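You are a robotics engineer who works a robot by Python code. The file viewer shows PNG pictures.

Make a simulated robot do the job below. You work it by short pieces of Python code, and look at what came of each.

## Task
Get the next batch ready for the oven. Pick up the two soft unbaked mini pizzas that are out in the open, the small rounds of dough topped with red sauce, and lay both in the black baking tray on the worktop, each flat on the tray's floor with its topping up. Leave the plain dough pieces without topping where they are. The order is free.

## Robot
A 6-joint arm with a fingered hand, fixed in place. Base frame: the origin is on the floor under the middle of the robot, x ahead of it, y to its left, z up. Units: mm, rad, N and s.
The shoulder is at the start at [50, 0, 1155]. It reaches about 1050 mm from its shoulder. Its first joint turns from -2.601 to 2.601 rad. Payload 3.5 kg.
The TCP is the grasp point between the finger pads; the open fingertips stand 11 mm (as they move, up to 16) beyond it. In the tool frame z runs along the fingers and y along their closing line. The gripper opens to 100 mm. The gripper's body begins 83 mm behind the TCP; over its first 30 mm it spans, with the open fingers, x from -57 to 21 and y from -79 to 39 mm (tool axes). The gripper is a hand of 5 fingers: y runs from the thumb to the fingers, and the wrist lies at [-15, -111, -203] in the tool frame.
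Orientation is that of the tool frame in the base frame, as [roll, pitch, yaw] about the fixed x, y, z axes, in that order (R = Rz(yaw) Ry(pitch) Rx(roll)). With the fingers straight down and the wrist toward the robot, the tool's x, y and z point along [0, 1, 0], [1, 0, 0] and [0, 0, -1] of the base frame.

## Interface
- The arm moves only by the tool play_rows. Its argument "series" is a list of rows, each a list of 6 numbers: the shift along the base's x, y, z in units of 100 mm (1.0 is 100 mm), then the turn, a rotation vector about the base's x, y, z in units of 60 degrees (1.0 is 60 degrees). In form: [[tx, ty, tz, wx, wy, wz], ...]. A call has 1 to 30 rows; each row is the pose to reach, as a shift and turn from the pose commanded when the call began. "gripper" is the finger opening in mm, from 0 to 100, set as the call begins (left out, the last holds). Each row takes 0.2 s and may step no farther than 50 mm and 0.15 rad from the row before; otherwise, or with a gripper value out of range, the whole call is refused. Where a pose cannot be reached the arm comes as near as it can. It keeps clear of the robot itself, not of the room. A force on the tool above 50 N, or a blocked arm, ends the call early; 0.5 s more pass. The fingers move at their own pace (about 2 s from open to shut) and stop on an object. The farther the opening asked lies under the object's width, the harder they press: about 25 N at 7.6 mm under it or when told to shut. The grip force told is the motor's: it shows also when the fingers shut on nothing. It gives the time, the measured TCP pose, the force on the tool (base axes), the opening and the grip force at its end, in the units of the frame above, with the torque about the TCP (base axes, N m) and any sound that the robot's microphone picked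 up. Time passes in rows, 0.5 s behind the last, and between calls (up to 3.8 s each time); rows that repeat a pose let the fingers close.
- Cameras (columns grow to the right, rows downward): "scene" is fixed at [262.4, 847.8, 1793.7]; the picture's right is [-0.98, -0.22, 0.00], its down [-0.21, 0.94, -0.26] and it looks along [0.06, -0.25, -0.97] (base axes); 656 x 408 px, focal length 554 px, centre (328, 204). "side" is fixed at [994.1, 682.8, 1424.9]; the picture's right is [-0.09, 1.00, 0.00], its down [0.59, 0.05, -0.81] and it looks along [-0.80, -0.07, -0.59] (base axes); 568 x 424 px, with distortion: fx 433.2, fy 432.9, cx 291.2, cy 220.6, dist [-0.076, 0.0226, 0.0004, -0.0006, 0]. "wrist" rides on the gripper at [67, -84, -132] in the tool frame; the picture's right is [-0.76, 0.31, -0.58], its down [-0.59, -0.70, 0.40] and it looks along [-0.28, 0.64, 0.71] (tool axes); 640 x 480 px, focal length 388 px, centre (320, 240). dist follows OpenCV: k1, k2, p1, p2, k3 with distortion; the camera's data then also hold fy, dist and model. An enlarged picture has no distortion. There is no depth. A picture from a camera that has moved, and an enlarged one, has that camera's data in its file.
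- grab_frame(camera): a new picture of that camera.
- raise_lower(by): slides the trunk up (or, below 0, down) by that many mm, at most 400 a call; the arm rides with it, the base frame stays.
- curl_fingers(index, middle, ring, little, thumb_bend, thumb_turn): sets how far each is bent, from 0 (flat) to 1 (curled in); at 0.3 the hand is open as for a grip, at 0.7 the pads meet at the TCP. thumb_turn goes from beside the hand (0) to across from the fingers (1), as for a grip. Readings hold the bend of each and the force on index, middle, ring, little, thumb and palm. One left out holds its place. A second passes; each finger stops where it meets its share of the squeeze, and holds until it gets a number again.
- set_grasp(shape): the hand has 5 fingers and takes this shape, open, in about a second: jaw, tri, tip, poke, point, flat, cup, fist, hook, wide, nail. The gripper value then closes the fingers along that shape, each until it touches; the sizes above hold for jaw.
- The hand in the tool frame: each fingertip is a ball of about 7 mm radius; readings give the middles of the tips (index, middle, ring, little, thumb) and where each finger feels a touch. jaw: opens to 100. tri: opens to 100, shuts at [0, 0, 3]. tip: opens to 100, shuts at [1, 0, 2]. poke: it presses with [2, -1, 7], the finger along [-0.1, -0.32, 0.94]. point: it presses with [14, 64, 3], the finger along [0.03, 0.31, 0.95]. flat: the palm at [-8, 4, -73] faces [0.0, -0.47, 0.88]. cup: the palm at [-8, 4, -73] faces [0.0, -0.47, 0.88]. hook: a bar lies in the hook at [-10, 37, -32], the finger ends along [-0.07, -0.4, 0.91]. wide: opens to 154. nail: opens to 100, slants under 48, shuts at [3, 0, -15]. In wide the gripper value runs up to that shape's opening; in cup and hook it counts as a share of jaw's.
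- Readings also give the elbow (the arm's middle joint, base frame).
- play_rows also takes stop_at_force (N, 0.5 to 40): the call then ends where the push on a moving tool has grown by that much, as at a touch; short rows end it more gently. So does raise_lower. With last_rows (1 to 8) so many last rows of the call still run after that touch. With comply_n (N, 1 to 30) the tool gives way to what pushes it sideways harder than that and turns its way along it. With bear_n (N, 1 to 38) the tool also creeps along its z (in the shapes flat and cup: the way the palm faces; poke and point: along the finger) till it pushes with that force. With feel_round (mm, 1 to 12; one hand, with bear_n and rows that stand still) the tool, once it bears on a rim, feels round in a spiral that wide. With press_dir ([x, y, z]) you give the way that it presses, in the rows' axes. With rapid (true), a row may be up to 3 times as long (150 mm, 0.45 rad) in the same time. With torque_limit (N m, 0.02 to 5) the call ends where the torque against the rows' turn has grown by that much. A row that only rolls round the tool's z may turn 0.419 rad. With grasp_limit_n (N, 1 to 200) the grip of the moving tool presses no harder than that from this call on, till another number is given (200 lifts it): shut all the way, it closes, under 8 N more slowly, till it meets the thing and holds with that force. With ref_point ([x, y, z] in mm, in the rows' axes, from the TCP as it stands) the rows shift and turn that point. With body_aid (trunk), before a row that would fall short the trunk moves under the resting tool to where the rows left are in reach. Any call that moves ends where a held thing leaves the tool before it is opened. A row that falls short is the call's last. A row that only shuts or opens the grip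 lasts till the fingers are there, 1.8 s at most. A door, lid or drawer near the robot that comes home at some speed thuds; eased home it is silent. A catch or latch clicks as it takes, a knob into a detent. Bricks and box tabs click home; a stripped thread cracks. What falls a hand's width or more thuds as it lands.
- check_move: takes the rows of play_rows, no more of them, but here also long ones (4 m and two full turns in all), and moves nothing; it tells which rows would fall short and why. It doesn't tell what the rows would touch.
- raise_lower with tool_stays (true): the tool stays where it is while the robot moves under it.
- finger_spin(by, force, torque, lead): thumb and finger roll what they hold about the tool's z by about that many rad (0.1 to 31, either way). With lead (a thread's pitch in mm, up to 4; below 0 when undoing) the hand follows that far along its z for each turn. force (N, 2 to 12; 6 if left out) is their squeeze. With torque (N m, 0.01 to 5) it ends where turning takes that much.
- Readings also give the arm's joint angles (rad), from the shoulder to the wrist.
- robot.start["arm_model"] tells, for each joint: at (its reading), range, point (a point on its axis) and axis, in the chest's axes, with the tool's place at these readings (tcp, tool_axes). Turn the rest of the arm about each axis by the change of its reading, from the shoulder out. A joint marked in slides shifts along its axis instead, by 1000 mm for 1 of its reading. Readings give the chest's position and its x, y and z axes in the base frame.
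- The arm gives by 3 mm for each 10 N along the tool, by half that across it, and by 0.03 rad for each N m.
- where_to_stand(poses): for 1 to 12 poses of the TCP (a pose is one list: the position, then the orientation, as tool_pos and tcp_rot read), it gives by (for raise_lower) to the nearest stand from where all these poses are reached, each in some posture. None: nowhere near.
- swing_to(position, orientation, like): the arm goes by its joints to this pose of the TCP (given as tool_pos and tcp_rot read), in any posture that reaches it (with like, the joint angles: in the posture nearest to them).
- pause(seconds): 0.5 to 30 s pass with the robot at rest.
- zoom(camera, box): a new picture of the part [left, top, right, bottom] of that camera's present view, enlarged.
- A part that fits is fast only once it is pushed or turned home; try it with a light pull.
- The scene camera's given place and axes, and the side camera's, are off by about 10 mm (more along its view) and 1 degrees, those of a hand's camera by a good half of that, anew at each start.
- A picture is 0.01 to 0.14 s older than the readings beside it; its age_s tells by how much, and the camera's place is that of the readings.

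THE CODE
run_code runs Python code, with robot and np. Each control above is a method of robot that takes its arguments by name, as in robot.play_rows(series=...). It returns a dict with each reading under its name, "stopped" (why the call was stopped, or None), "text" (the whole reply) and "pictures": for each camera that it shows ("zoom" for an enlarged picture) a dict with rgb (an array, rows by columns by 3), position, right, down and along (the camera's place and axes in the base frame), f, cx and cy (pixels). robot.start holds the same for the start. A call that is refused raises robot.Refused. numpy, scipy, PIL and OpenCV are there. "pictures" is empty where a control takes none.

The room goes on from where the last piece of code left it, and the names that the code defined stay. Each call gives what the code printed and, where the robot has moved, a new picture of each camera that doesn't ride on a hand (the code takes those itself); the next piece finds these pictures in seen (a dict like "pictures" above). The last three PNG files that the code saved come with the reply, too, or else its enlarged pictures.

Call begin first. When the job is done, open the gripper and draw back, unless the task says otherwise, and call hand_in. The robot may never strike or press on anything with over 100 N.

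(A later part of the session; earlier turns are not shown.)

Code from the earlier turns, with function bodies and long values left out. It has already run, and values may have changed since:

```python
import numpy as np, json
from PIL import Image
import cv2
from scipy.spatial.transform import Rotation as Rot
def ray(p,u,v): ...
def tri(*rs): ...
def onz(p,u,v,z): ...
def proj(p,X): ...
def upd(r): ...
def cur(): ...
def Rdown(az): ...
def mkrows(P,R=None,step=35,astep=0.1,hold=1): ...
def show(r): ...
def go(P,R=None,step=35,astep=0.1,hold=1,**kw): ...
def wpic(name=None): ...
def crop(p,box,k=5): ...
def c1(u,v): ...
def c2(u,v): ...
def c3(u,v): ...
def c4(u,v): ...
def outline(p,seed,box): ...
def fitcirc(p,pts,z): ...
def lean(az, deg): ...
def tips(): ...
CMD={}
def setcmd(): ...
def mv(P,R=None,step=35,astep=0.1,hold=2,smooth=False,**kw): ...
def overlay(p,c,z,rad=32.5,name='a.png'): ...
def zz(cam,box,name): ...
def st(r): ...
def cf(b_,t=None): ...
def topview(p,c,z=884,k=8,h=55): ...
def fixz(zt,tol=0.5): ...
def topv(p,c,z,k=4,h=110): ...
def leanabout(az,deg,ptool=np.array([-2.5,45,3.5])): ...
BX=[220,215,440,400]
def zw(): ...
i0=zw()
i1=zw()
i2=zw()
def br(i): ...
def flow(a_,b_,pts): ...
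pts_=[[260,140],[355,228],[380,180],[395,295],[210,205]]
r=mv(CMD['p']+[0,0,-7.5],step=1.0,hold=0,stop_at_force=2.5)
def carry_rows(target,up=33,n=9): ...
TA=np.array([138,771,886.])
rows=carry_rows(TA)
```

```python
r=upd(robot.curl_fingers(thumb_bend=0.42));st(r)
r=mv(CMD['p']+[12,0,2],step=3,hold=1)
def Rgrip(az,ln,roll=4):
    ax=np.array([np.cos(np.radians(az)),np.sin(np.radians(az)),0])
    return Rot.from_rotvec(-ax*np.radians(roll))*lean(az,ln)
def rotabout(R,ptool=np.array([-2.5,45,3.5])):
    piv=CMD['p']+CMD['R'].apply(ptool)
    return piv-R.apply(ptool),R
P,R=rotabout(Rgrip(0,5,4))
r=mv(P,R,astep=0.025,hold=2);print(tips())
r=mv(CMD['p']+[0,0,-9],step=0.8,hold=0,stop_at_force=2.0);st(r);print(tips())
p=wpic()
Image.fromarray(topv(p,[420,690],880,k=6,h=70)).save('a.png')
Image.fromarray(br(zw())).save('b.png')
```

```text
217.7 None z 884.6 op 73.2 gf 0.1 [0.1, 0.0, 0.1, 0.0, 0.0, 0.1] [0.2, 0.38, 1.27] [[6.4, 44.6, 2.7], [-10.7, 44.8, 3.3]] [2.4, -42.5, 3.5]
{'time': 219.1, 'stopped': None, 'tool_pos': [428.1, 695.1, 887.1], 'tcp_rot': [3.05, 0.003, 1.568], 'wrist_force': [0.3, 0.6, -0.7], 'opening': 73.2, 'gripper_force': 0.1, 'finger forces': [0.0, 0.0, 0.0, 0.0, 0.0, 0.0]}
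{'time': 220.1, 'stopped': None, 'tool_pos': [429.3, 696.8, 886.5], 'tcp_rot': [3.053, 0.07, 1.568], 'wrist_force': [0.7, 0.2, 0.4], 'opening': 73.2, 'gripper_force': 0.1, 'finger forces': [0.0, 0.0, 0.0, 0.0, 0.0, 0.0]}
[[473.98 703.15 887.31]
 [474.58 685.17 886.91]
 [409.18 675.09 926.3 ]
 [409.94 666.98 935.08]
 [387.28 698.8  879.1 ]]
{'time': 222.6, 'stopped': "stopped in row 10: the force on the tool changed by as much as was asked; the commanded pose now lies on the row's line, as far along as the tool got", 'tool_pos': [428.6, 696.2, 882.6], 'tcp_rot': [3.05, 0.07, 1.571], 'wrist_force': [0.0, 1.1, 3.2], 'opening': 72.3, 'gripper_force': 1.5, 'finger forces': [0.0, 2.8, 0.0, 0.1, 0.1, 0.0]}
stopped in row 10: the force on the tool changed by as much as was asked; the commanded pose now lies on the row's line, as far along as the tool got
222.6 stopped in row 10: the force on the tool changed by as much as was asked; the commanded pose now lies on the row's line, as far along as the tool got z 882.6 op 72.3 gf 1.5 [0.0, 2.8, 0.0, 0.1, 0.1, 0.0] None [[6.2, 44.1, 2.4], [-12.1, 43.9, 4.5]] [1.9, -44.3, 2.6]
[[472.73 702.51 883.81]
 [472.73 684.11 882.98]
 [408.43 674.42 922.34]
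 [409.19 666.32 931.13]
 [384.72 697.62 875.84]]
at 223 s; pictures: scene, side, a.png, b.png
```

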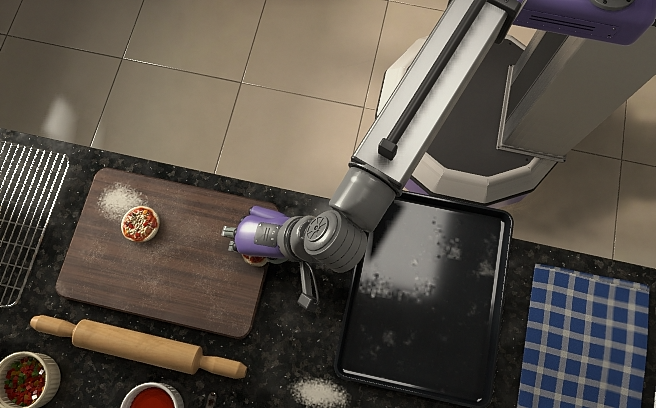

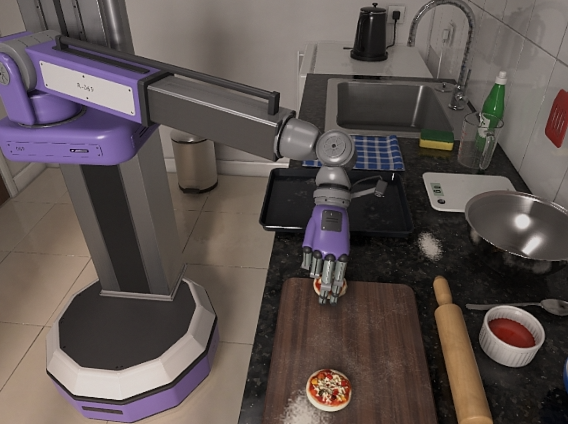

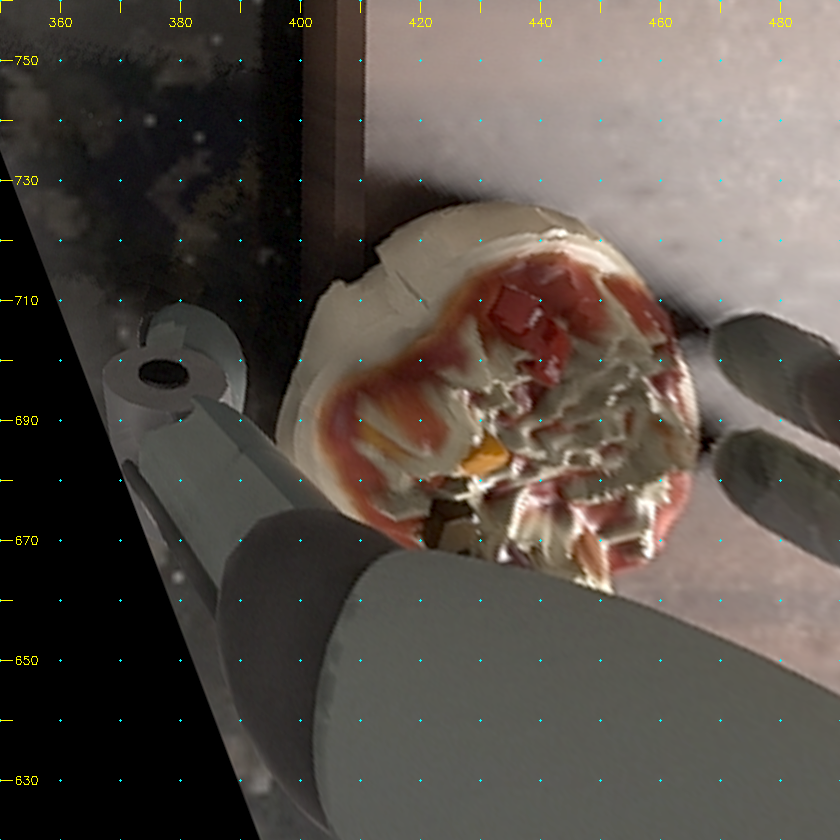

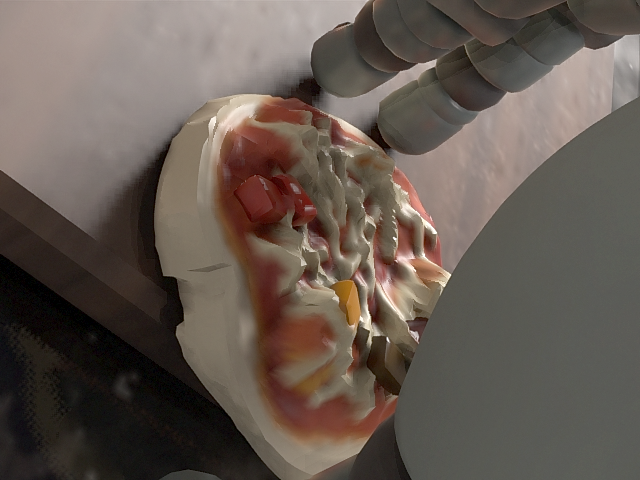

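```python
rows=[[-0.02*i,-0.0025*i,0,0,0,0] for i in range(1,8)];rows+=[rows[-1]]
r=upd(robot.play_rows(series=rows,bear_n=1.0));st(r);print(r['tool_pos'],r['wrist_force']);print(tips())
setcmd()
r=upd(robot.curl_fingers(thumb_bend=0.63));st(r);print(r['bend'],r['wrist_force'],tips())
Image.fromarray(br(zw())).save('b.png')
```

```text
224.7 None z 882.8 op 73.2 gf 0.9 [0.3, 1.9, 0.0, 0.0, 0.0, 0.1] None [[6.2, 44.1, 2.4], [-10.6, 41.8, 3.5]] [2.1, -43.3, 3.6]
[413.3, 695.7, 882.8] [0.0, -1.0, 2.5]
[[457.46 701.84 883.98]
 [455.2  684.99 883.92]
 [393.05 674.16 922.62]
 [393.77 666.09 931.45]
 [370.52 697.4  875.12]]
226.1 None z 883.1 op 48.0 gf 0.7 [0.0, 1.4, 0.0, 0.0, 0.0, 0.0] [-0.05, 0.06, 0.72] [[6.0, 44.0, 2.9], [-10.6, 42.6, 3.6]] [4.8, -19.0, 2.3]
[0.4, 0.41, 0.93, 0.95, 0.48, 0.98] [0.7, 0.0, 1.2] [[457.79 701.59 883.84]
 [456.43 684.98 884.23]
 [393.45 673.98 922.88]
 [394.18 665.9  931.7 ]
 [395.   700.13 878.71]]
at 226 s; pictures: scene, side, b.png
```

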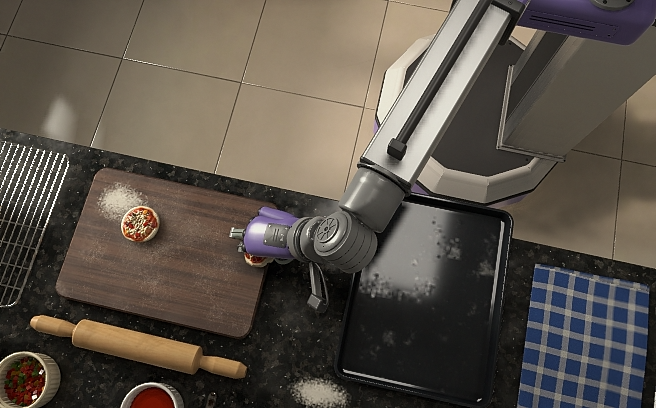

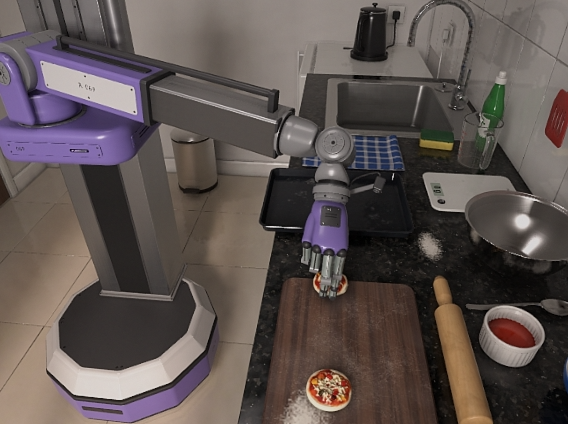

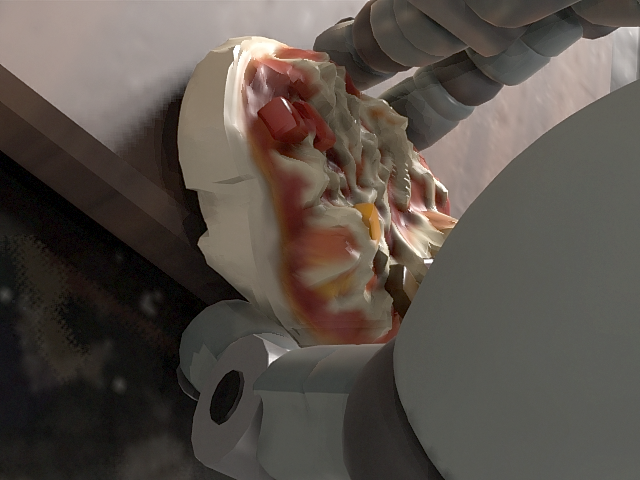

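```python
r=upd(robot.curl_fingers(index=0.415,middle=0.42));st(r)
i0=zw()
r=mv(CMD['p']+[0,0,20],step=7,hold=0);st(r)
i1=zw()
pts_=[[280,118],[368,220],[390,170],[400,280],[330,255]]
f=flow(i0,i1,pts_);print(f)
ok=(not r['stopped']) and np.median(np.linalg.norm(f,axis=1))<22
Image.fromarray(np.hstack([br(i0),br(i1)])).save('a.png')
def carry_rows2(target,zc,n=9):
    p0=CMD['p'];d=np.array(target,float)-p0;up=zc-p0[2];L=[[0,0,up*0.7]]
    for i in range(1,n+1):
        t=(1-np.cos(np.pi*i/n))/2;t=0.5*t+0.5*i/n
        z=up if i<n-1 else up+(d[2]-up)*(0.25 if i==n-1 else 0.65)
        L.append([d[0]*t,d[1]*t,z])
    L.append(list(d));L.append(list(d))
    return [[float(x/100) for x in l]+[0,0,0] for l in L]
if ok:
    TA=np.array([138,771,885.])
    r=upd(robot.play_rows(series=carry_rows2(TA,918)));print(r['text'])
    if not r['stopped']:CMD['p']=TA
    else:setcmd()
    Image.fromarray(br(zw())).save('b.png')
    print(tips())
```

```text
227.4 None z 881.8 op 46.7 gf 1.0 [0.0, 1.6, 0.0, 0.0, 0.0, 0.1] [0.32, -0.07, 1.7] [[5.9, 42.8, 3.0], [-10.6, 42.7, 4.2]] [4.8, -19.0, 2.3]
{'time': 228.7, 'stopped': 'stopped in row 3: the held thing left the tool; the commanded pose is now the measured one', 'tool_pos': [413.6, 696.2, 897.5], 'tcp_rot': [3.052, 0.072, 1.569], 'wrist_force': [0.2, 0.3, -0.1], 'opening': 45.9, 'gripper_force': 0.1, 'finger forces': [0.1, 0.0, 0.0, 0.0, 0.0, 0.0]}
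stopped in row 3: the held thing left the tool; the commanded pose is now the measured one
228.7 stopped in row 3: the held thing left the tool; the commanded pose is now the measured one z 897.5 op 45.9 gf 0.1 [0.1, 0.0, 0.0, 0.0, 0.0, 0.0] None [[5.9, 42.8, 3.0], [-10.9, 41.9, 4.2]] [4.8, -19.0, 2.3]
[[-26.5   10.92]
 [-27.06   7.11]
 [-30.3    3.08]
 [-16.56  11.8 ]
 [-22.37 -21.39]]
at 229 s; pictures: scene, side, a.png
```

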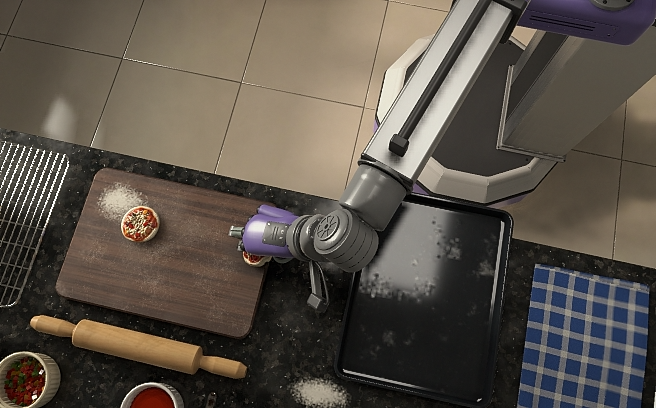

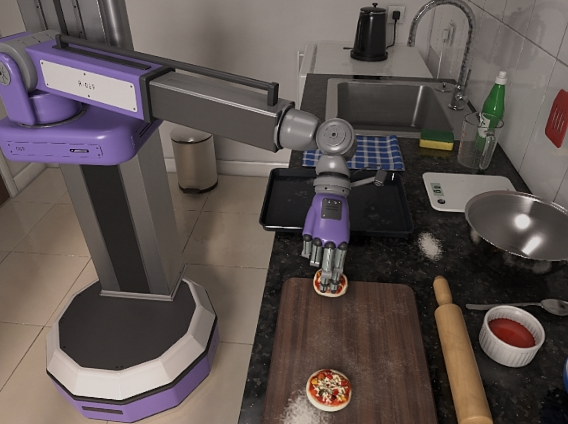

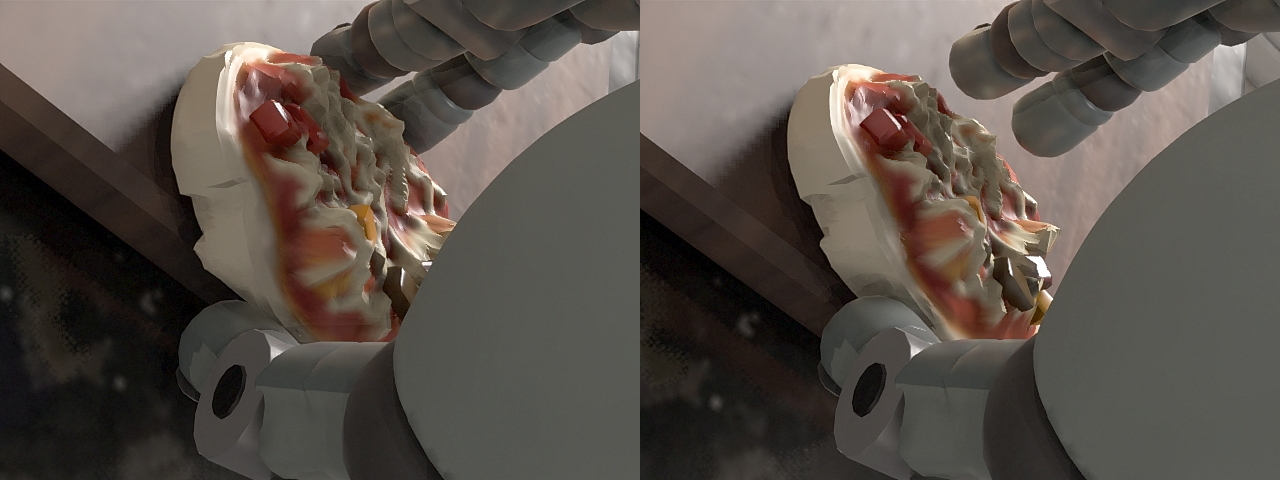

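```python
setcmd()
r=upd(robot.curl_fingers(index=0.27,middle=0.27));st(r)
r=mv(CMD['p']+[0,0,-13],step=2.5,hold=1,stop_at_force=3);st(r);print(tips())
r=upd(robot.curl_fingers(thumb_bend=0.3));st(r)
mv(CMD['p']+[0,0,45],step=12,hold=0)
mv([425,670,950],Rdown(-10),step=15,hold=3)
p=wpic('w.png')
Image.fromarray(topv(p,[430,665],880,k=6,h=80)).save('a.png')
zz('scene',[215,190,305,280],'b.png');
```

```text
229.9 None z 897.5 op 61.6 gf 0.1 [0.0, 0.1, 0.0, 0.1, 0.0, 0.0] [-0.25, 0.12, -0.18] [[6.4, 60.2, -2.3], [-11.7, 61.6, 2.6]] [4.9, -17.5, 2.2]
{'time': 231.5, 'stopped': None, 'tool_pos': [412.2, 695.2, 884.5], 'tcp_rot': [3.052, 0.072, 1.569], 'wrist_force': [0.2, -0.3, 0.5], 'opening': 58.8, 'gripper_force': 0.1, 'finger forces': [0.0, 0.0, 0.0, 0.1, 0.1, 0.0]}
231.5 None z 884.5 op 58.8 gf 0.1 [0.0, 0.0, 0.0, 0.1, 0.1, 0.0] None [[6.4, 60.2, -2.3], [-11.7, 61.6, 2.6]] [5.6, -14.2, 0.6]
[[471.97 702.03 891.7 ]
 [473.76 683.63 888.26]
 [392.07 673.54 924.32]
 [392.82 665.46 933.13]
 [398.12 700.68 882.23]]
232.4 None z 884.8 op 103.0 gf 0.2 [0.0, 0.1, 0.1, 0.0, 0.0, 0.0] [-0.2, 0.03, -0.18] [[6.4, 60.2, -2.3], [-11.7, 61.6, 2.6]] [-0.1, -58.1, 2.7]
{'time': 233.6, 'stopped': None, 'tool_pos': [415.2, 695.9, 929.2], 'tcp_rot': [3.052, 0.072, 1.569], 'wrist_force': [0.0, 0.4, 0.8], 'opening': 103.1, 'gripper_force': 0.1, 'finger forces': [0.0, 0.0, 0.0, 0.0, 0.0, 0.1]}
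{'time': 234.9, 'stopped': None, 'tool_pos': [426.6, 671.9, 952.0], 'tcp_rot': [-3.139, -0.001, 1.389], 'wrist_force': [-0.5, -0.2, 0.3], 'opening': 103.1, 'gripper_force': 0.0, 'finger forces': [0.0, 0.0, 0.1, 0.0, 0.1, 0.0]}
at 235 s; pictures: scene, side, w.png, a.png, b.png
```

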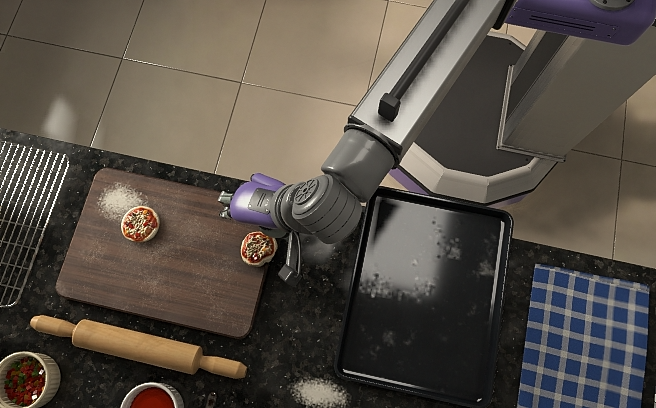

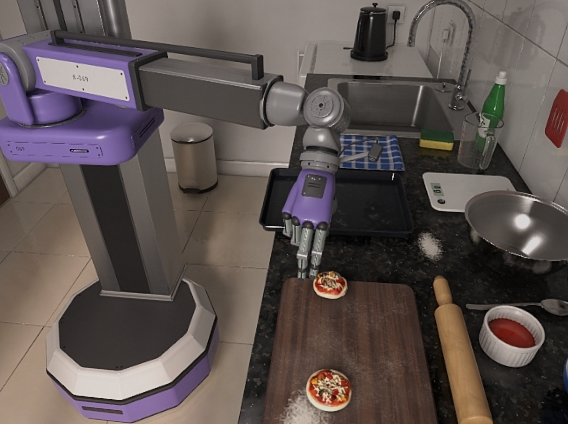

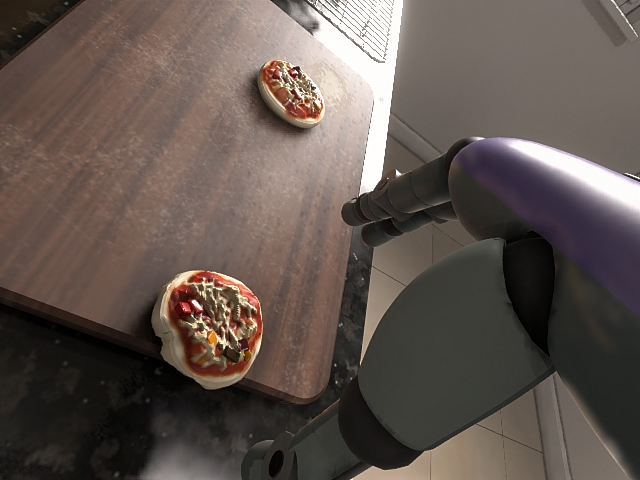

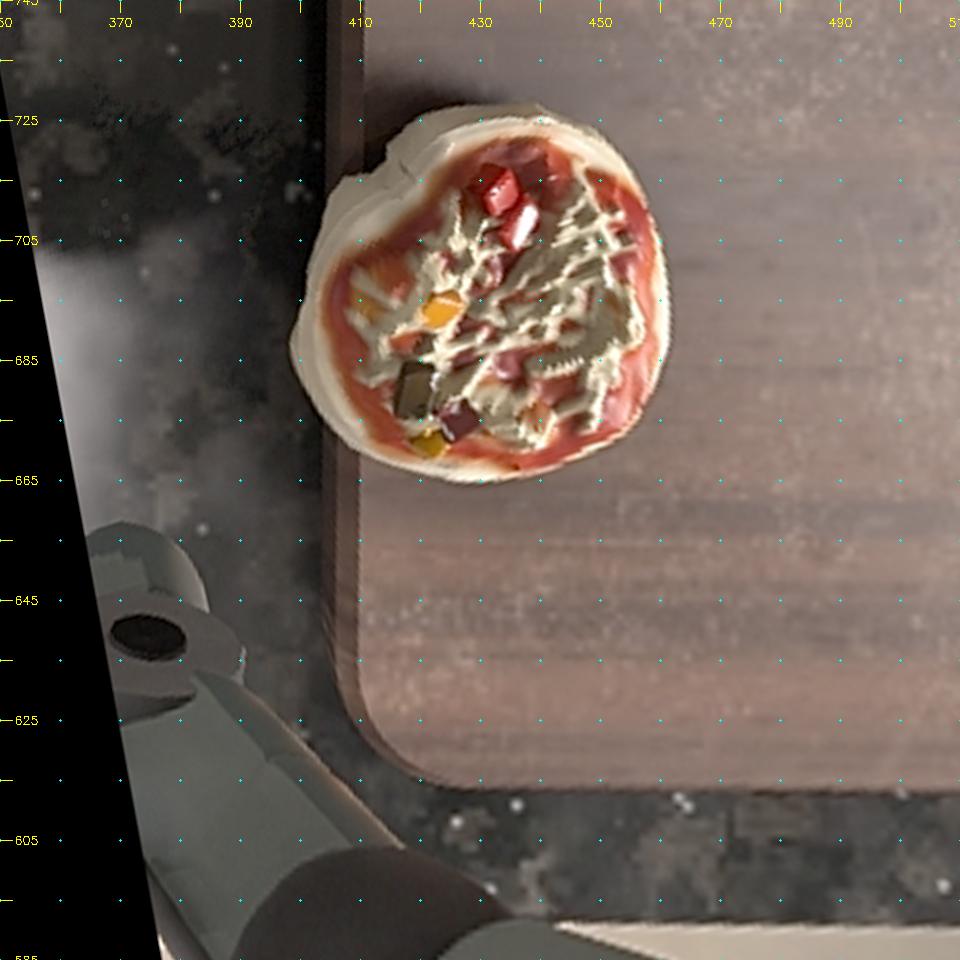

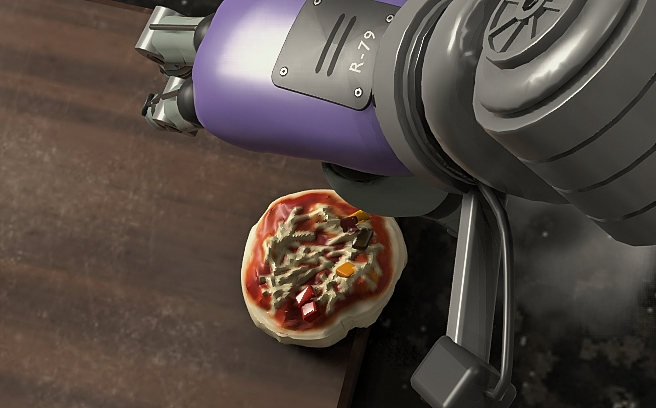

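```python
FM=np.array([-2.5,44.7,3.5])
def U(az):return np.array([np.cos(np.radians(az)),np.sin(np.radians(az)),0])
def pose_f(xy,zc,R):  # TCP such that the middle of the two finger tips is at xy, height zc
    return np.array([xy[0],xy[1],zc])-R.apply(FM)
r=upd(robot.curl_fingers(index=0.40,middle=0.40,thumb_bend=0.0));st(r)
C0=np.array([429.5,696,0]);az=88;R=Rgrip(az,0,4)
F0=C0+U(az)*(31+6.3+6)
mv(pose_f(F0,945,R),R,hold=1)
mv(pose_f(F0,900,R),R,step=12,hold=2);print(tips())
p=wpic();Image.fromarray(topv(p,[430,690],882,k=6,h=70)).save('w.png')
r=mv(pose_f(F0,884.5,R),step=2,hold=2,stop_at_force=2.5);print(tips())
r=mv(CMD['p']-U(az)*55,step=5,hold=2,stop_at_force=4);st(r);print(tips())
p=wpic('b.png');Image.fromarray(topv(p,[430,650],882,k=6,h=70)).save('a.png')
```

```text
236.2 None z 951.8 op 96.9 gf 0.1 [0.0, 0.1, 0.0, 0.0, 0.0, 0.0] [0.0, -0.05, -0.05] [[5.4, 44.3, 3.1], [-11.4, 44.2, 3.5]] [-2.0, -66.9, -0.8]
{'time': 240.3, 'stopped': None, 'tool_pos': [425.6, 694.2, 948.0], 'tcp_rot': [-3.141, 0.072, 3.104], 'wrist_force': [-0.2, 1.0, -0.2], 'opening': 96.9, 'gripper_force': 0.1, 'finger forces': [0.1, 0.1, 0.1, 0.0, 0.0, 0.0]}
{'time': 241.5, 'stopped': None, 'tool_pos': [425.9, 694.7, 902.9], 'tcp_rot': [-3.141, 0.071, 3.104], 'wrist_force': [0.7, 0.4, 0.4], 'opening': 96.9, 'gripper_force': 0.1, 'finger forces': [0.0, 0.1, 0.1, 0.0, 0.1, 0.0]}
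[[422.4  739.16 899.4 ]
 [439.17 738.43 900.19]
 [446.88 677.32 944.35]
 [455.03 678.52 953.04]
 [425.32 627.78 903.88]]
{'time': 243.7, 'stopped': None, 'tool_pos': [426.8, 696.2, 887.5], 'tcp_rot': [-3.141, 0.072, 3.104], 'wrist_force': [0.4, 0.3, 0.0], 'opening': 96.9, 'gripper_force': 0.1, 'finger forces': [0.0, 0.1, 0.0, 0.0, 0.0, 0.0]}
[[423.31 740.66 883.99]
 [440.08 739.93 884.8 ]
 [447.73 678.82 928.97]
 [455.88 680.02 937.67]
 [426.22 629.28 888.48]]
{'time': 246.5, 'stopped': None, 'tool_pos': [422.8, 639.3, 887.2], 'tcp_rot': [-3.141, 0.072, 3.104], 'wrist_force': [-0.1, 0.4, -1.1], 'opening': 97.1, 'gripper_force': 0.0, 'finger forces': [0.0, 0.0, 0.1, 0.0, 0.0, 0.0]}
246.5 None z 887.2 op 97.1 gf 0.0 [0.0, 0.0, 0.1, 0.0, 0.0, 0.0] [0.33, 0.81, 0.16] [[5.4, 44.3, 3.1], [-11.4, 44.2, 3.5]] [-2.0, -66.9, -0.8]
[[419.31 683.76 883.69]
 [436.08 683.03 884.5 ]
 [443.73 621.92 928.67]
 [451.88 623.12 937.37]
 [422.22 572.38 888.18]]
at 247 s; pictures: scene, side, w.png, b.png, a.png
```

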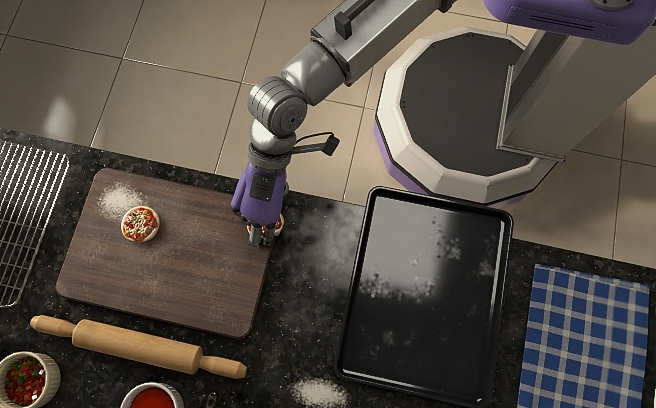

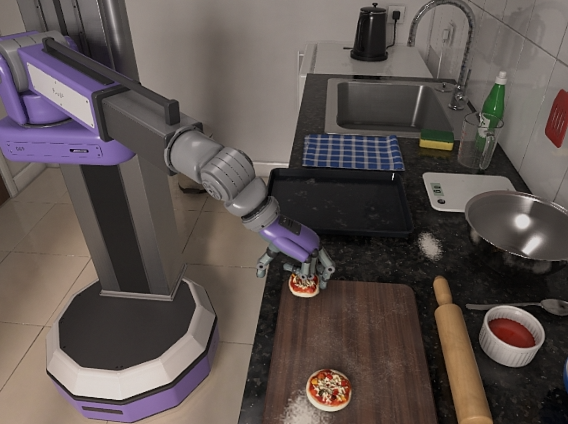

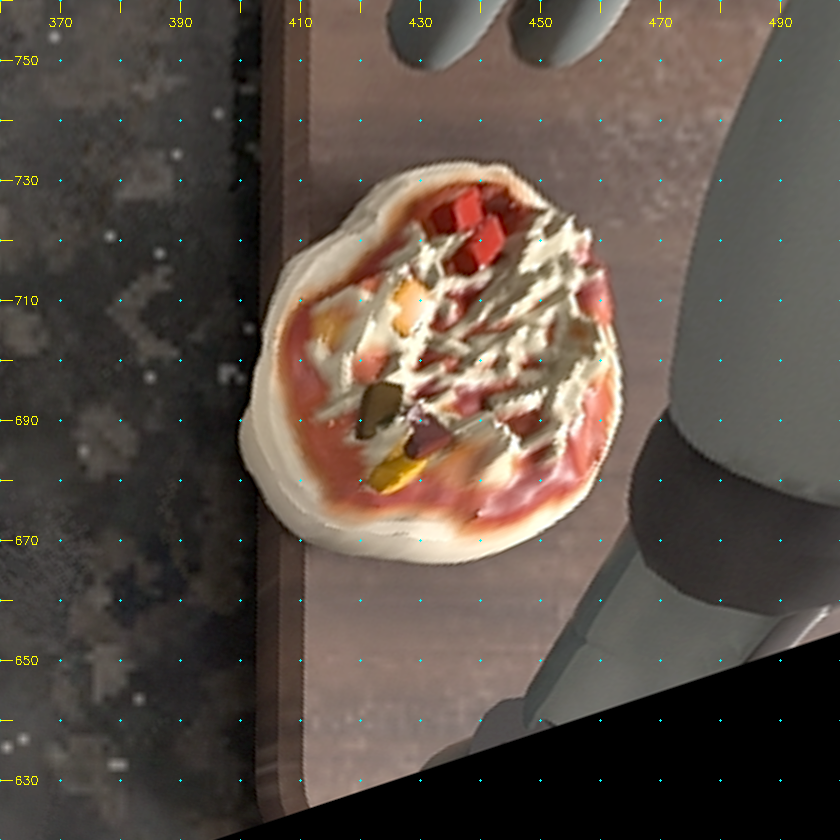

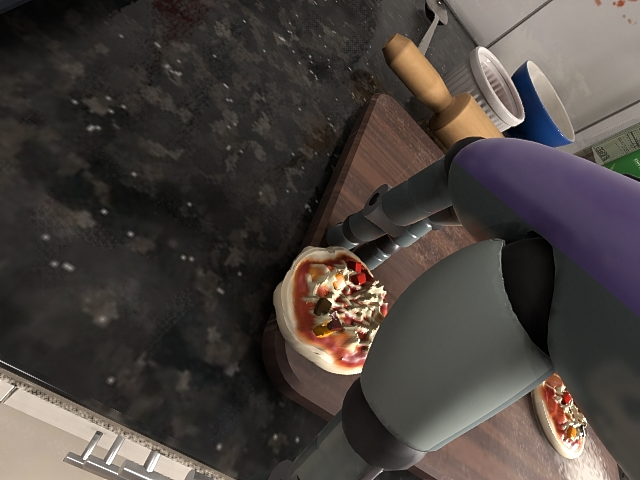

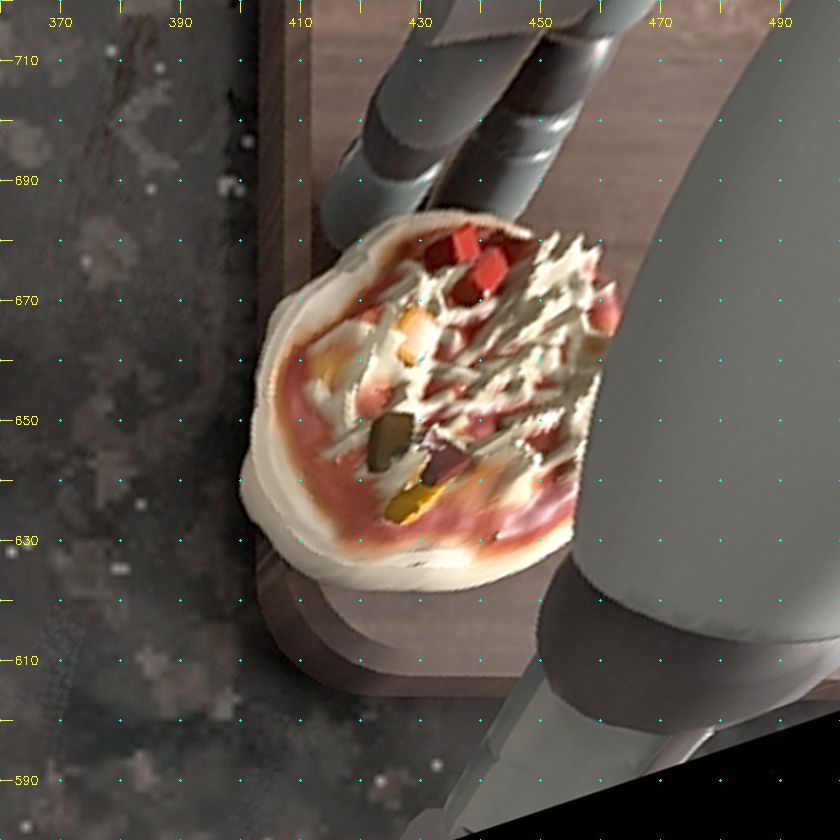

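```python
C0=np.array([431.5,652,0]);C1=np.array([425,627.5,0]);az=72;R=Rgrip(az,0,4)
mv(CMD['p']+[0,11,1],step=4,hold=0)
mv(pose_f(C0+U(az)*43+[1,0,0],885,R),R,step=5,astep=0.07,hold=2);print(tips())
r=mv(pose_f(C1+U(az)*31+[1,0,0],884.5,R),step=4,hold=2,stop_at_force=4);st(r);print(tips())
r=mv(CMD['p']+U(az)*9,step=4,hold=0)
mv(CMD['p']+[0,0,45],step=12,hold=1)
mv([425,627,945],Rgrip(135,0,0),step=15,hold=3)
p=wpic('b.png');WC=p;Image.fromarray(np.hstack([topv(p,[430,630],882,k=6,h=60),topv(p,[430,630],876,k=6,h=60)])).save('a.png')
```

```text
{'time': 247.6, 'stopped': None, 'tool_pos': [423.8, 651.7, 888.5], 'tcp_rot': [-3.139, 0.072, 3.105], 'wrist_force': [-0.3, 0.2, -0.2], 'opening': 97.0, 'gripper_force': 0.1, 'finger forces': [0.1, 0.0, 0.0, 0.1, 0.0, 0.0]}
{'time': 248.9, 'stopped': None, 'tool_pos': [429.0, 651.1, 887.8], 'tcp_rot': [-3.141, 0.067, 2.824], 'wrist_force': [0.4, 0.6, 0.0], 'opening': 97.0, 'gripper_force': 0.1, 'finger forces': [0.1, 0.0, 0.1, 0.0, 0.1, 0.1]}
[[437.91 694.8  884.32]
 [453.83 689.46 885.04]
 [444.51 628.55 929.16]
 [452.72 627.44 937.82]
 [409.95 586.94 888.77]]
{'time': 251.5, 'stopped': None, 'tool_pos': [418.5, 616.2, 886.4], 'tcp_rot': [3.14, 0.067, 2.826], 'wrist_force': [-0.5, 1.2, 0.3], 'opening': 97.3, 'gripper_force': 0.0, 'finger forces': [0.0, 0.1, 0.1, 0.1, 0.1, 0.1]}
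251.5 None z 886.4 op 97.3 gf 0.0 [0.0, 0.1, 0.1, 0.1, 0.1, 0.1] [0.39, 0.74, 0.18] [[5.7, 44.6, 3.0], [-11.4, 44.2, 3.5]] [-2.0, -66.9, -0.8]
[[427.12 660.31 883.1 ]
 [443.25 654.62 883.74]
 [434.03 593.6  927.72]
 [442.23 592.49 936.39]
 [399.59 552.   887.23]]
{'time': 252.5, 'stopped': None, 'tool_pos': [421.2, 625.1, 887.6], 'tcp_rot': [-3.141, 0.067, 2.826], 'wrist_force': [-0.2, -0.1, 0.2], 'opening': 97.2, 'gripper_force': 0.0, 'finger forces': [0.0, 0.0, 0.0, 0.0, 0.0, 0.0]}
{'time': 253.7, 'stopped': None, 'tool_pos': [421.5, 623.7, 932.3], 'tcp_rot': [-3.141, 0.067, 2.828], 'wrist_force': [-0.1, -0.6, 0.2], 'opening': 97.2, 'gripper_force': 0.1, 'finger forces': [0.1, 0.1, 0.0, 0.1, 0.0, 0.1]}
{'time': 256.8, 'stopped': None, 'tool_pos': [424.9, 626.6, 944.3], 'tcp_rot': [3.138, -0.005, -2.355], 'wrist_force': [-0.4, 0.2, 0.7], 'opening': 97.2, 'gripper_force': 0.1, 'finger forces': [0.1, 0.0, 0.0, 0.0, 0.1, 0.1]}
at 257 s; pictures: scene, side, b.png, a.png
```

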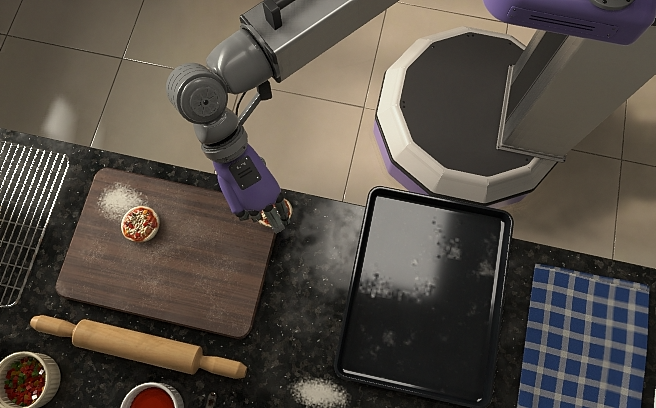

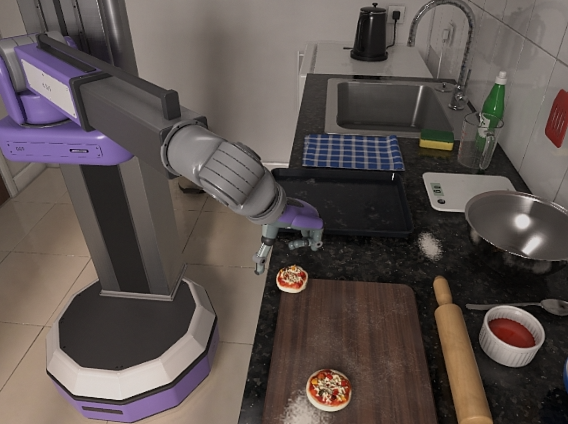

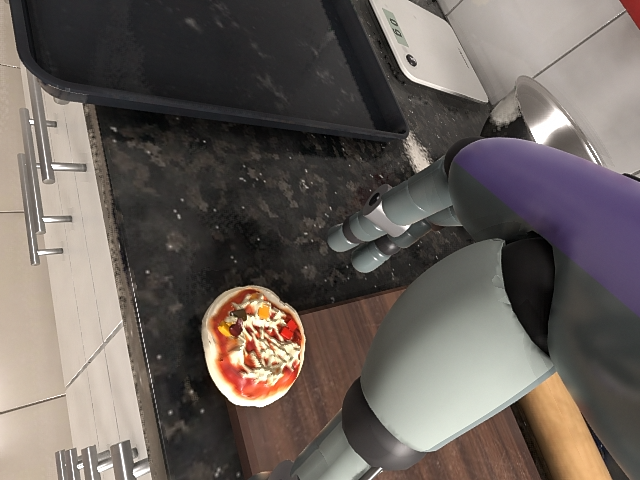

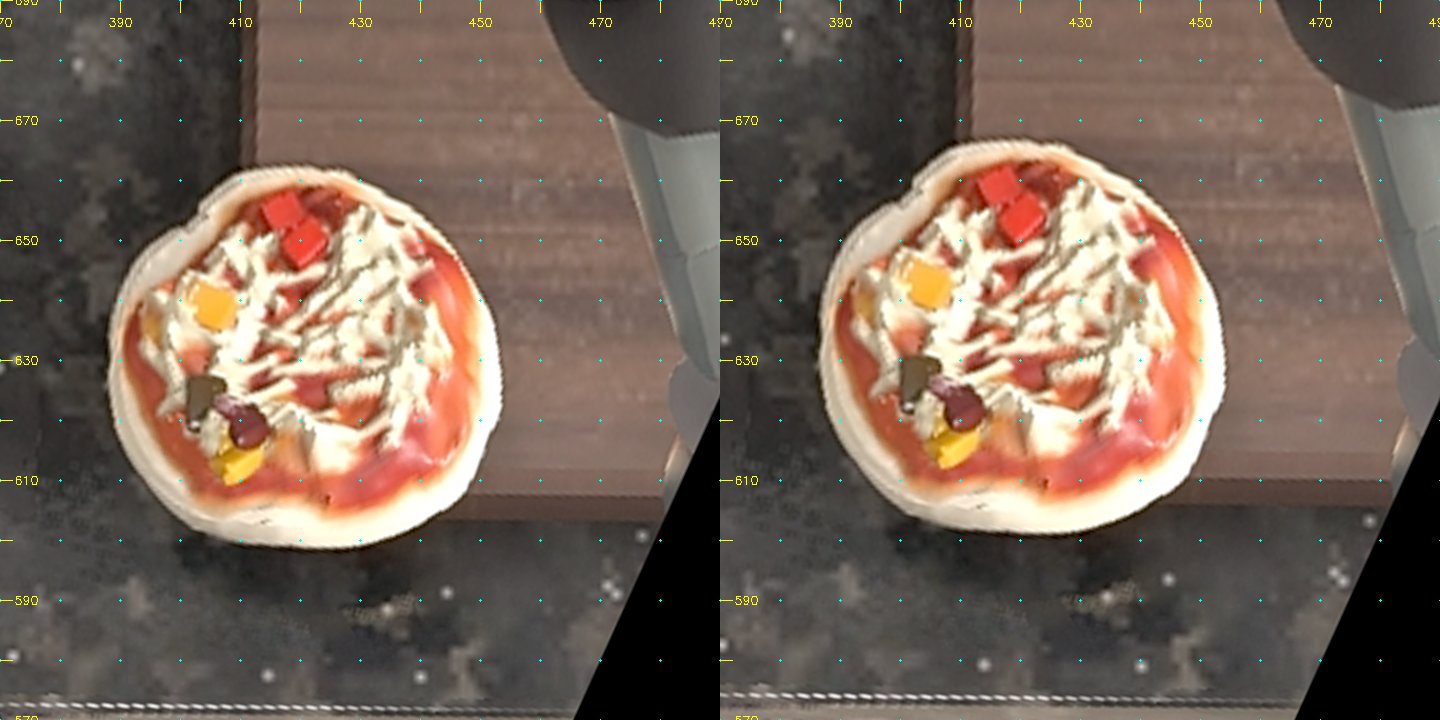

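```python
r=cf(0.375)
GA=np.array([419.4,628.0]);R=Rgrip(140.5,0,0)
mv([*GA,905],R,step=12,hold=2);print(tips())
r=mv([*GA,882.0],step=2.5,hold=2,stop_at_force=2.5);print(tips())
p=wpic('b.png');Image.fromarray(topv(p,[430,630],880,k=6,h=70)).save('a.png')
zz('side',[245,235,345,310],'w.png');
```

```text
0.375 257.7 82.1 [0.37, 0.37, 0.93, 0.95, 0.37, 0.98] [[5.8, 48.0, 1.5], [-10.8, 47.6, 3.6]] [0.0, -48.6, 2.9] 0.2 [0.0, 0.0, 0.0, 0.0, 0.0, 0.0]
{'time': 259.1, 'stopped': None, 'tool_pos': [418.5, 627.5, 902.9], 'tcp_rot': [-3.141, -0.002, -2.258], 'wrist_force': [-0.6, -0.8, 0.3], 'opening': 82.1, 'gripper_force': 0.0, 'finger forces': [0.1, 0.0, 0.1, 0.0, 0.1, 0.0]}
[[377.71 653.46 901.38]
 [388.55 666.04 899.25]
 [446.91 635.98 942.66]
 [451.27 643.68 950.74]
 [456.07 596.66 900.03]]
{'time': 261.7, 'stopped': None, 'tool_pos': [419.6, 629.1, 882.6], 'tcp_rot': [-3.141, -0.002, -2.258], 'wrist_force': [-0.2, -0.5, -0.7], 'opening': 82.1, 'gripper_force': 0.0, 'finger forces': [0.1, 0.0, 0.1, 0.0, 0.0, 0.0]}
[[378.81 655.06 881.08]
 [389.65 667.64 878.95]
 [448.01 637.58 922.36]
 [452.37 645.28 930.44]
 [457.17 598.26 879.73]]
at 262 s; pictures: scene, side, b.png, a.png, w.png
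```

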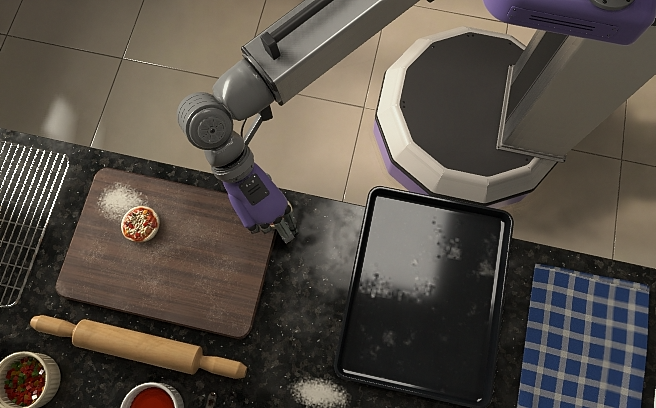

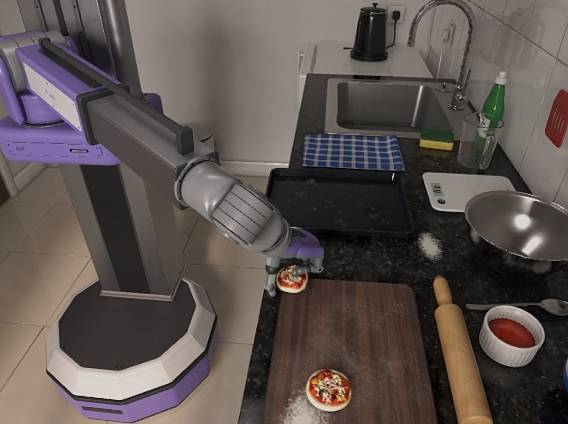

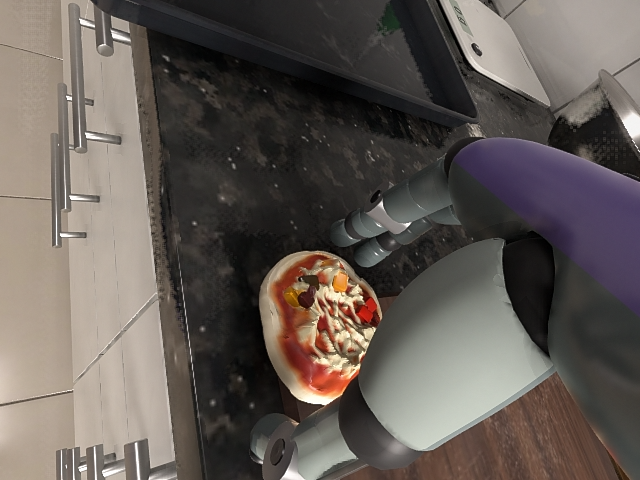

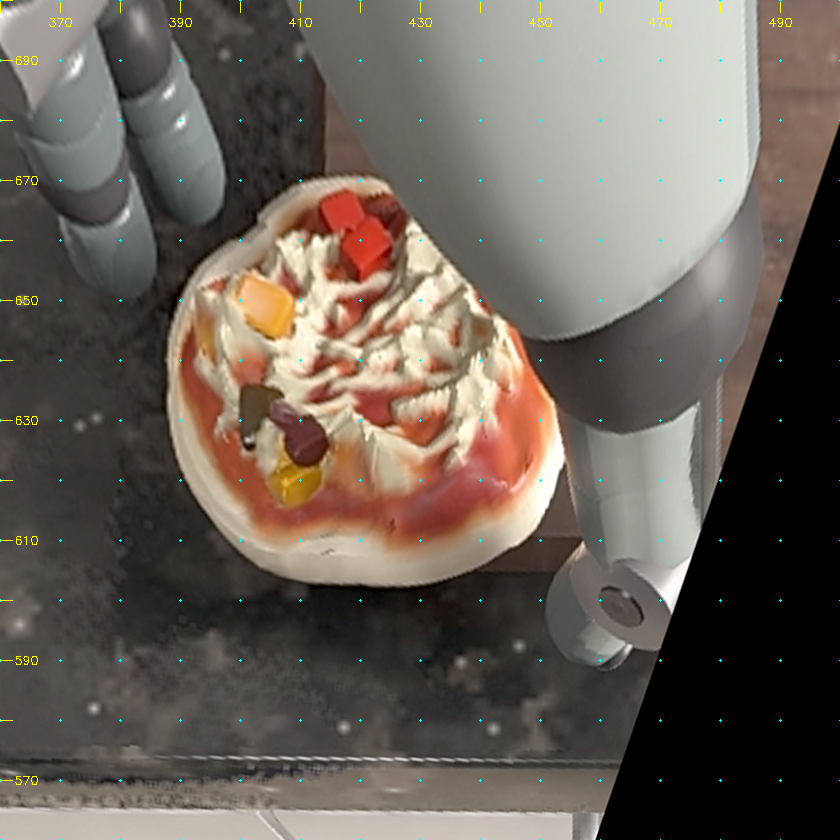

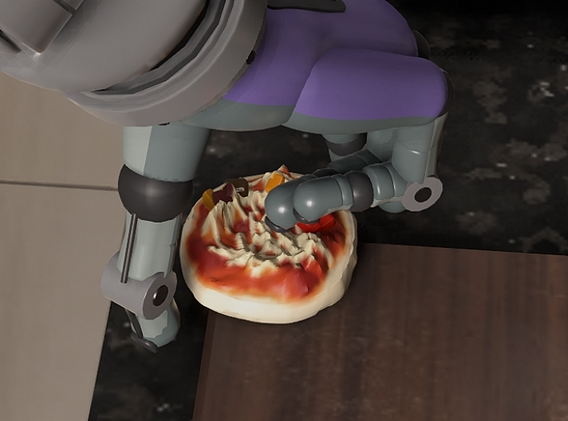

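```python
r=cf(0.51)
t=np.array(r['fingertips'])
if t[0,1]>33.5 or t[1,1]>33.5 or t[4,1]<-34.5: r=cf(0.515)
print(r['wrist_force'],tips())
i0=zw()
r=mv(CMD['p']+[0,0,15],step=3,hold=2);st(r)
i1=zw()
r=upd(robot.pause(seconds=1.0));st(r)
i2=zw()
Image.fromarray(np.hstack([i0,i1,i2])).save('a.png')
zz('side',[245,225,345,300],'b.png');
```

```text
0.51 262.7 56.0 [0.45, 0.51, 0.93, 0.95, 0.47, 0.98] [[6.1, 37.2, 4.5], [-11.6, 31.0, 3.3]] [3.6, -34.0, 3.5] 0.1 [0.0, 0.1, 0.1, 0.0, 0.0, 0.1]
0.515 263.6 55.6 [0.45, 0.51, 0.93, 0.95, 0.48, 0.98] [[6.1, 37.2, 4.5], [-11.6, 31.0, 3.3]] [3.6, -33.0, 2.9] 0.0 [0.1, 0.0, 0.1, 0.0, 0.0, 0.0]
[0.5, -0.3, 0.0] [[386.97 647.87 878.09]
 [402.99 657.63 879.26]
 [448.01 637.48 922.36]
 [452.37 645.18 930.44]
 [442.82 605.28 879.73]]
{'time': 265.1, 'stopped': None, 'tool_pos': [419.7, 628.0, 896.8], 'tcp_rot': [-3.141, -0.002, -2.258], 'wrist_force': [0.5, -0.7, -0.4], 'opening': 55.4, 'gripper_force': 0.2, 'finger forces': [0.1, 0.0, 0.0, 0.0, 0.0, 0.1]}
265.1 None z 896.8 op 55.4 gf 0.2 [0.1, 0.0, 0.0, 0.0, 0.0, 0.1] [-0.02, -0.03, -0.21] [[6.1, 37.2, 4.5], [-11.6, 31.0, 3.3]] [3.6, -33.0, 2.9]
266.1 None z 896.7 op 55.4 gf 0.1 [0.1, 0.1, 0.0, 0.1, 0.0, 0.0] [-0.29, 0.11, -0.39] [[6.1, 37.2, 4.5], [-11.6, 31.0, 3.3]] [3.6, -33.0, 2.9]
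at 266 s; pictures: scene, side, a.png, b.png
```

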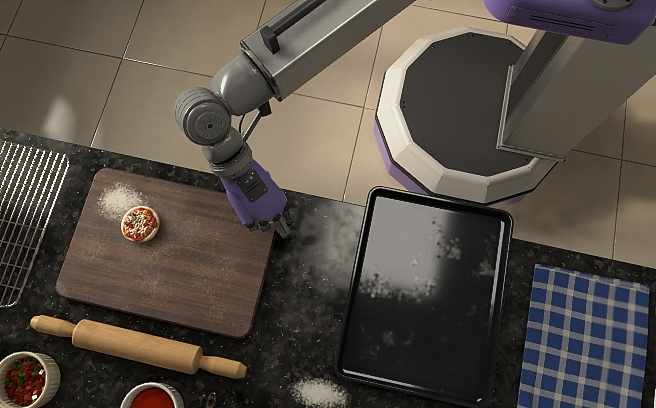

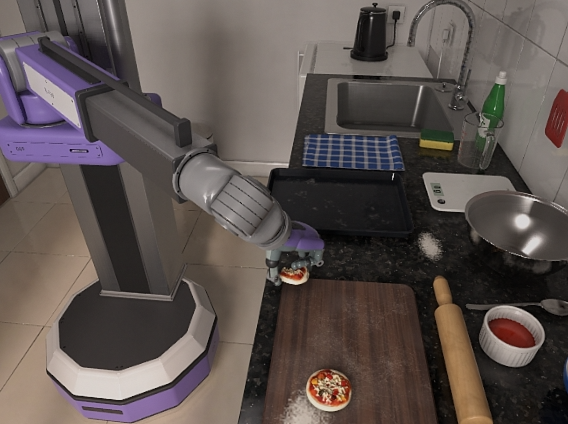

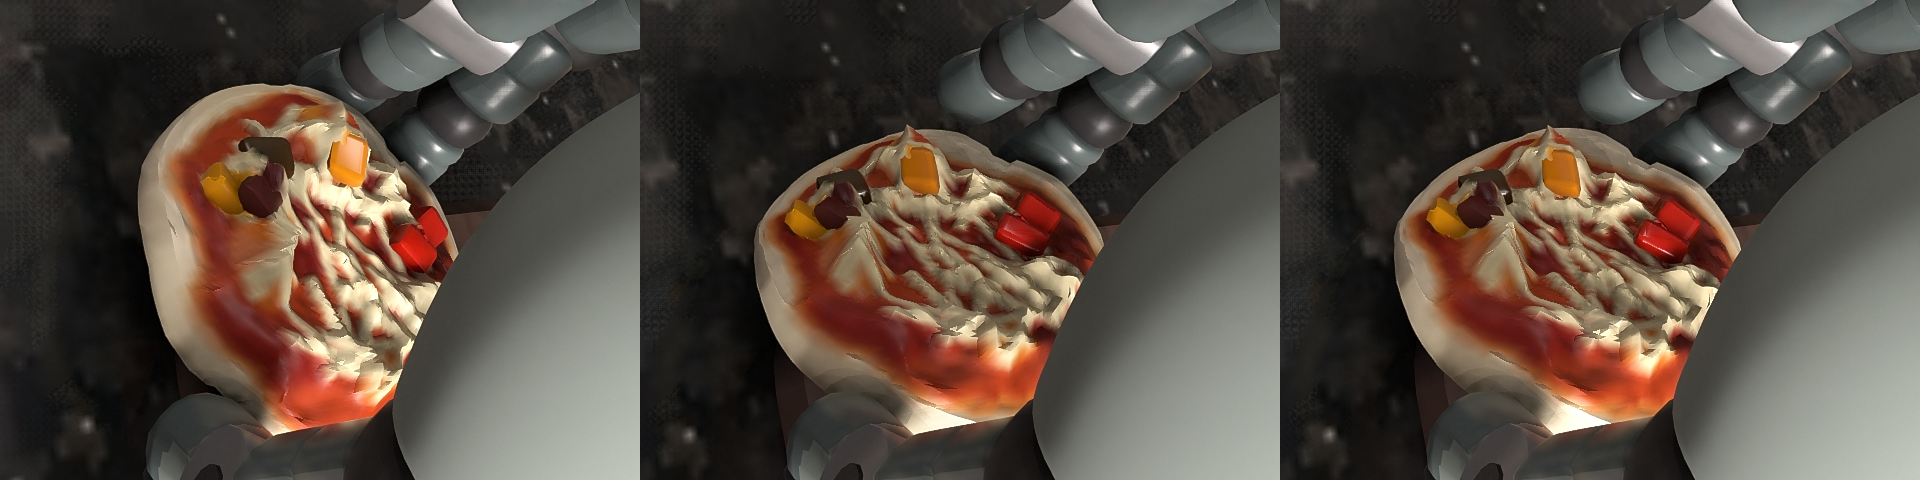

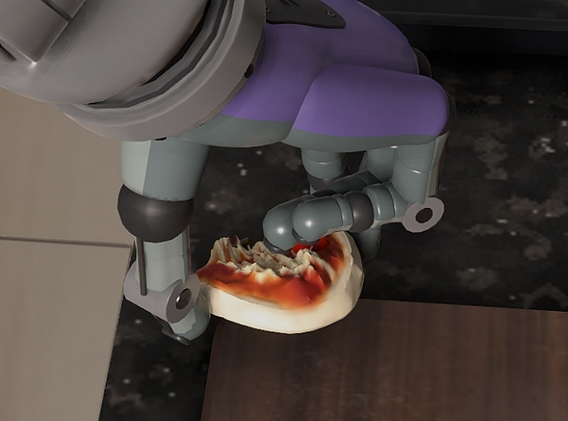

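```python
r=mv([*GA,883.0],step=2.0,hold=2,stop_at_force=2.5);st(r);print(tips())
Image.fromarray(zw()).save('a.png')
zz('side',[245,235,345,310],'b.png');
```

```text
{'time': 269.0, 'stopped': "stopped in row 9: the force on the tool changed by as much as was asked; the commanded pose now lies on the row's line, as far along as the tool got", 'tool_pos': [419.4, 628.3, 883.2], 'tcp_rot': [-3.139, -0.004, -2.26], 'wrist_force': [-0.8, -3.5, 2.4], 'opening': 52.4, 'gripper_force': 2.2, 'finger forces': [0.0, 0.0, 0.1, 0.0, 4.4, 0.1]}
stopped in row 9: the force on the tool changed by as much as was asked; the commanded pose now lies on the row's line, as far along as the tool got
269.0 stopped in row 9: the force on the tool changed by as much as was asked; the commanded pose now lies on the row's line, as far along as the tool got z 883.2 op 52.4 gf 2.2 [0.0, 0.0, 0.1, 0.0, 4.4, 0.1] [0.56, -1.3, 0.58] [[6.1, 37.2, 4.5], [-11.6, 31.0, 3.3]] [2.6, -30.1, 1.8]
[[386.81 647.23 878.63]
 [402.85 656.95 879.77]
 [447.81 636.84 922.94]
 [452.19 644.55 931.01]
 [440.98 607.14 881.49]]
at 269 s; pictures: scene, side, a.png, b.png
```

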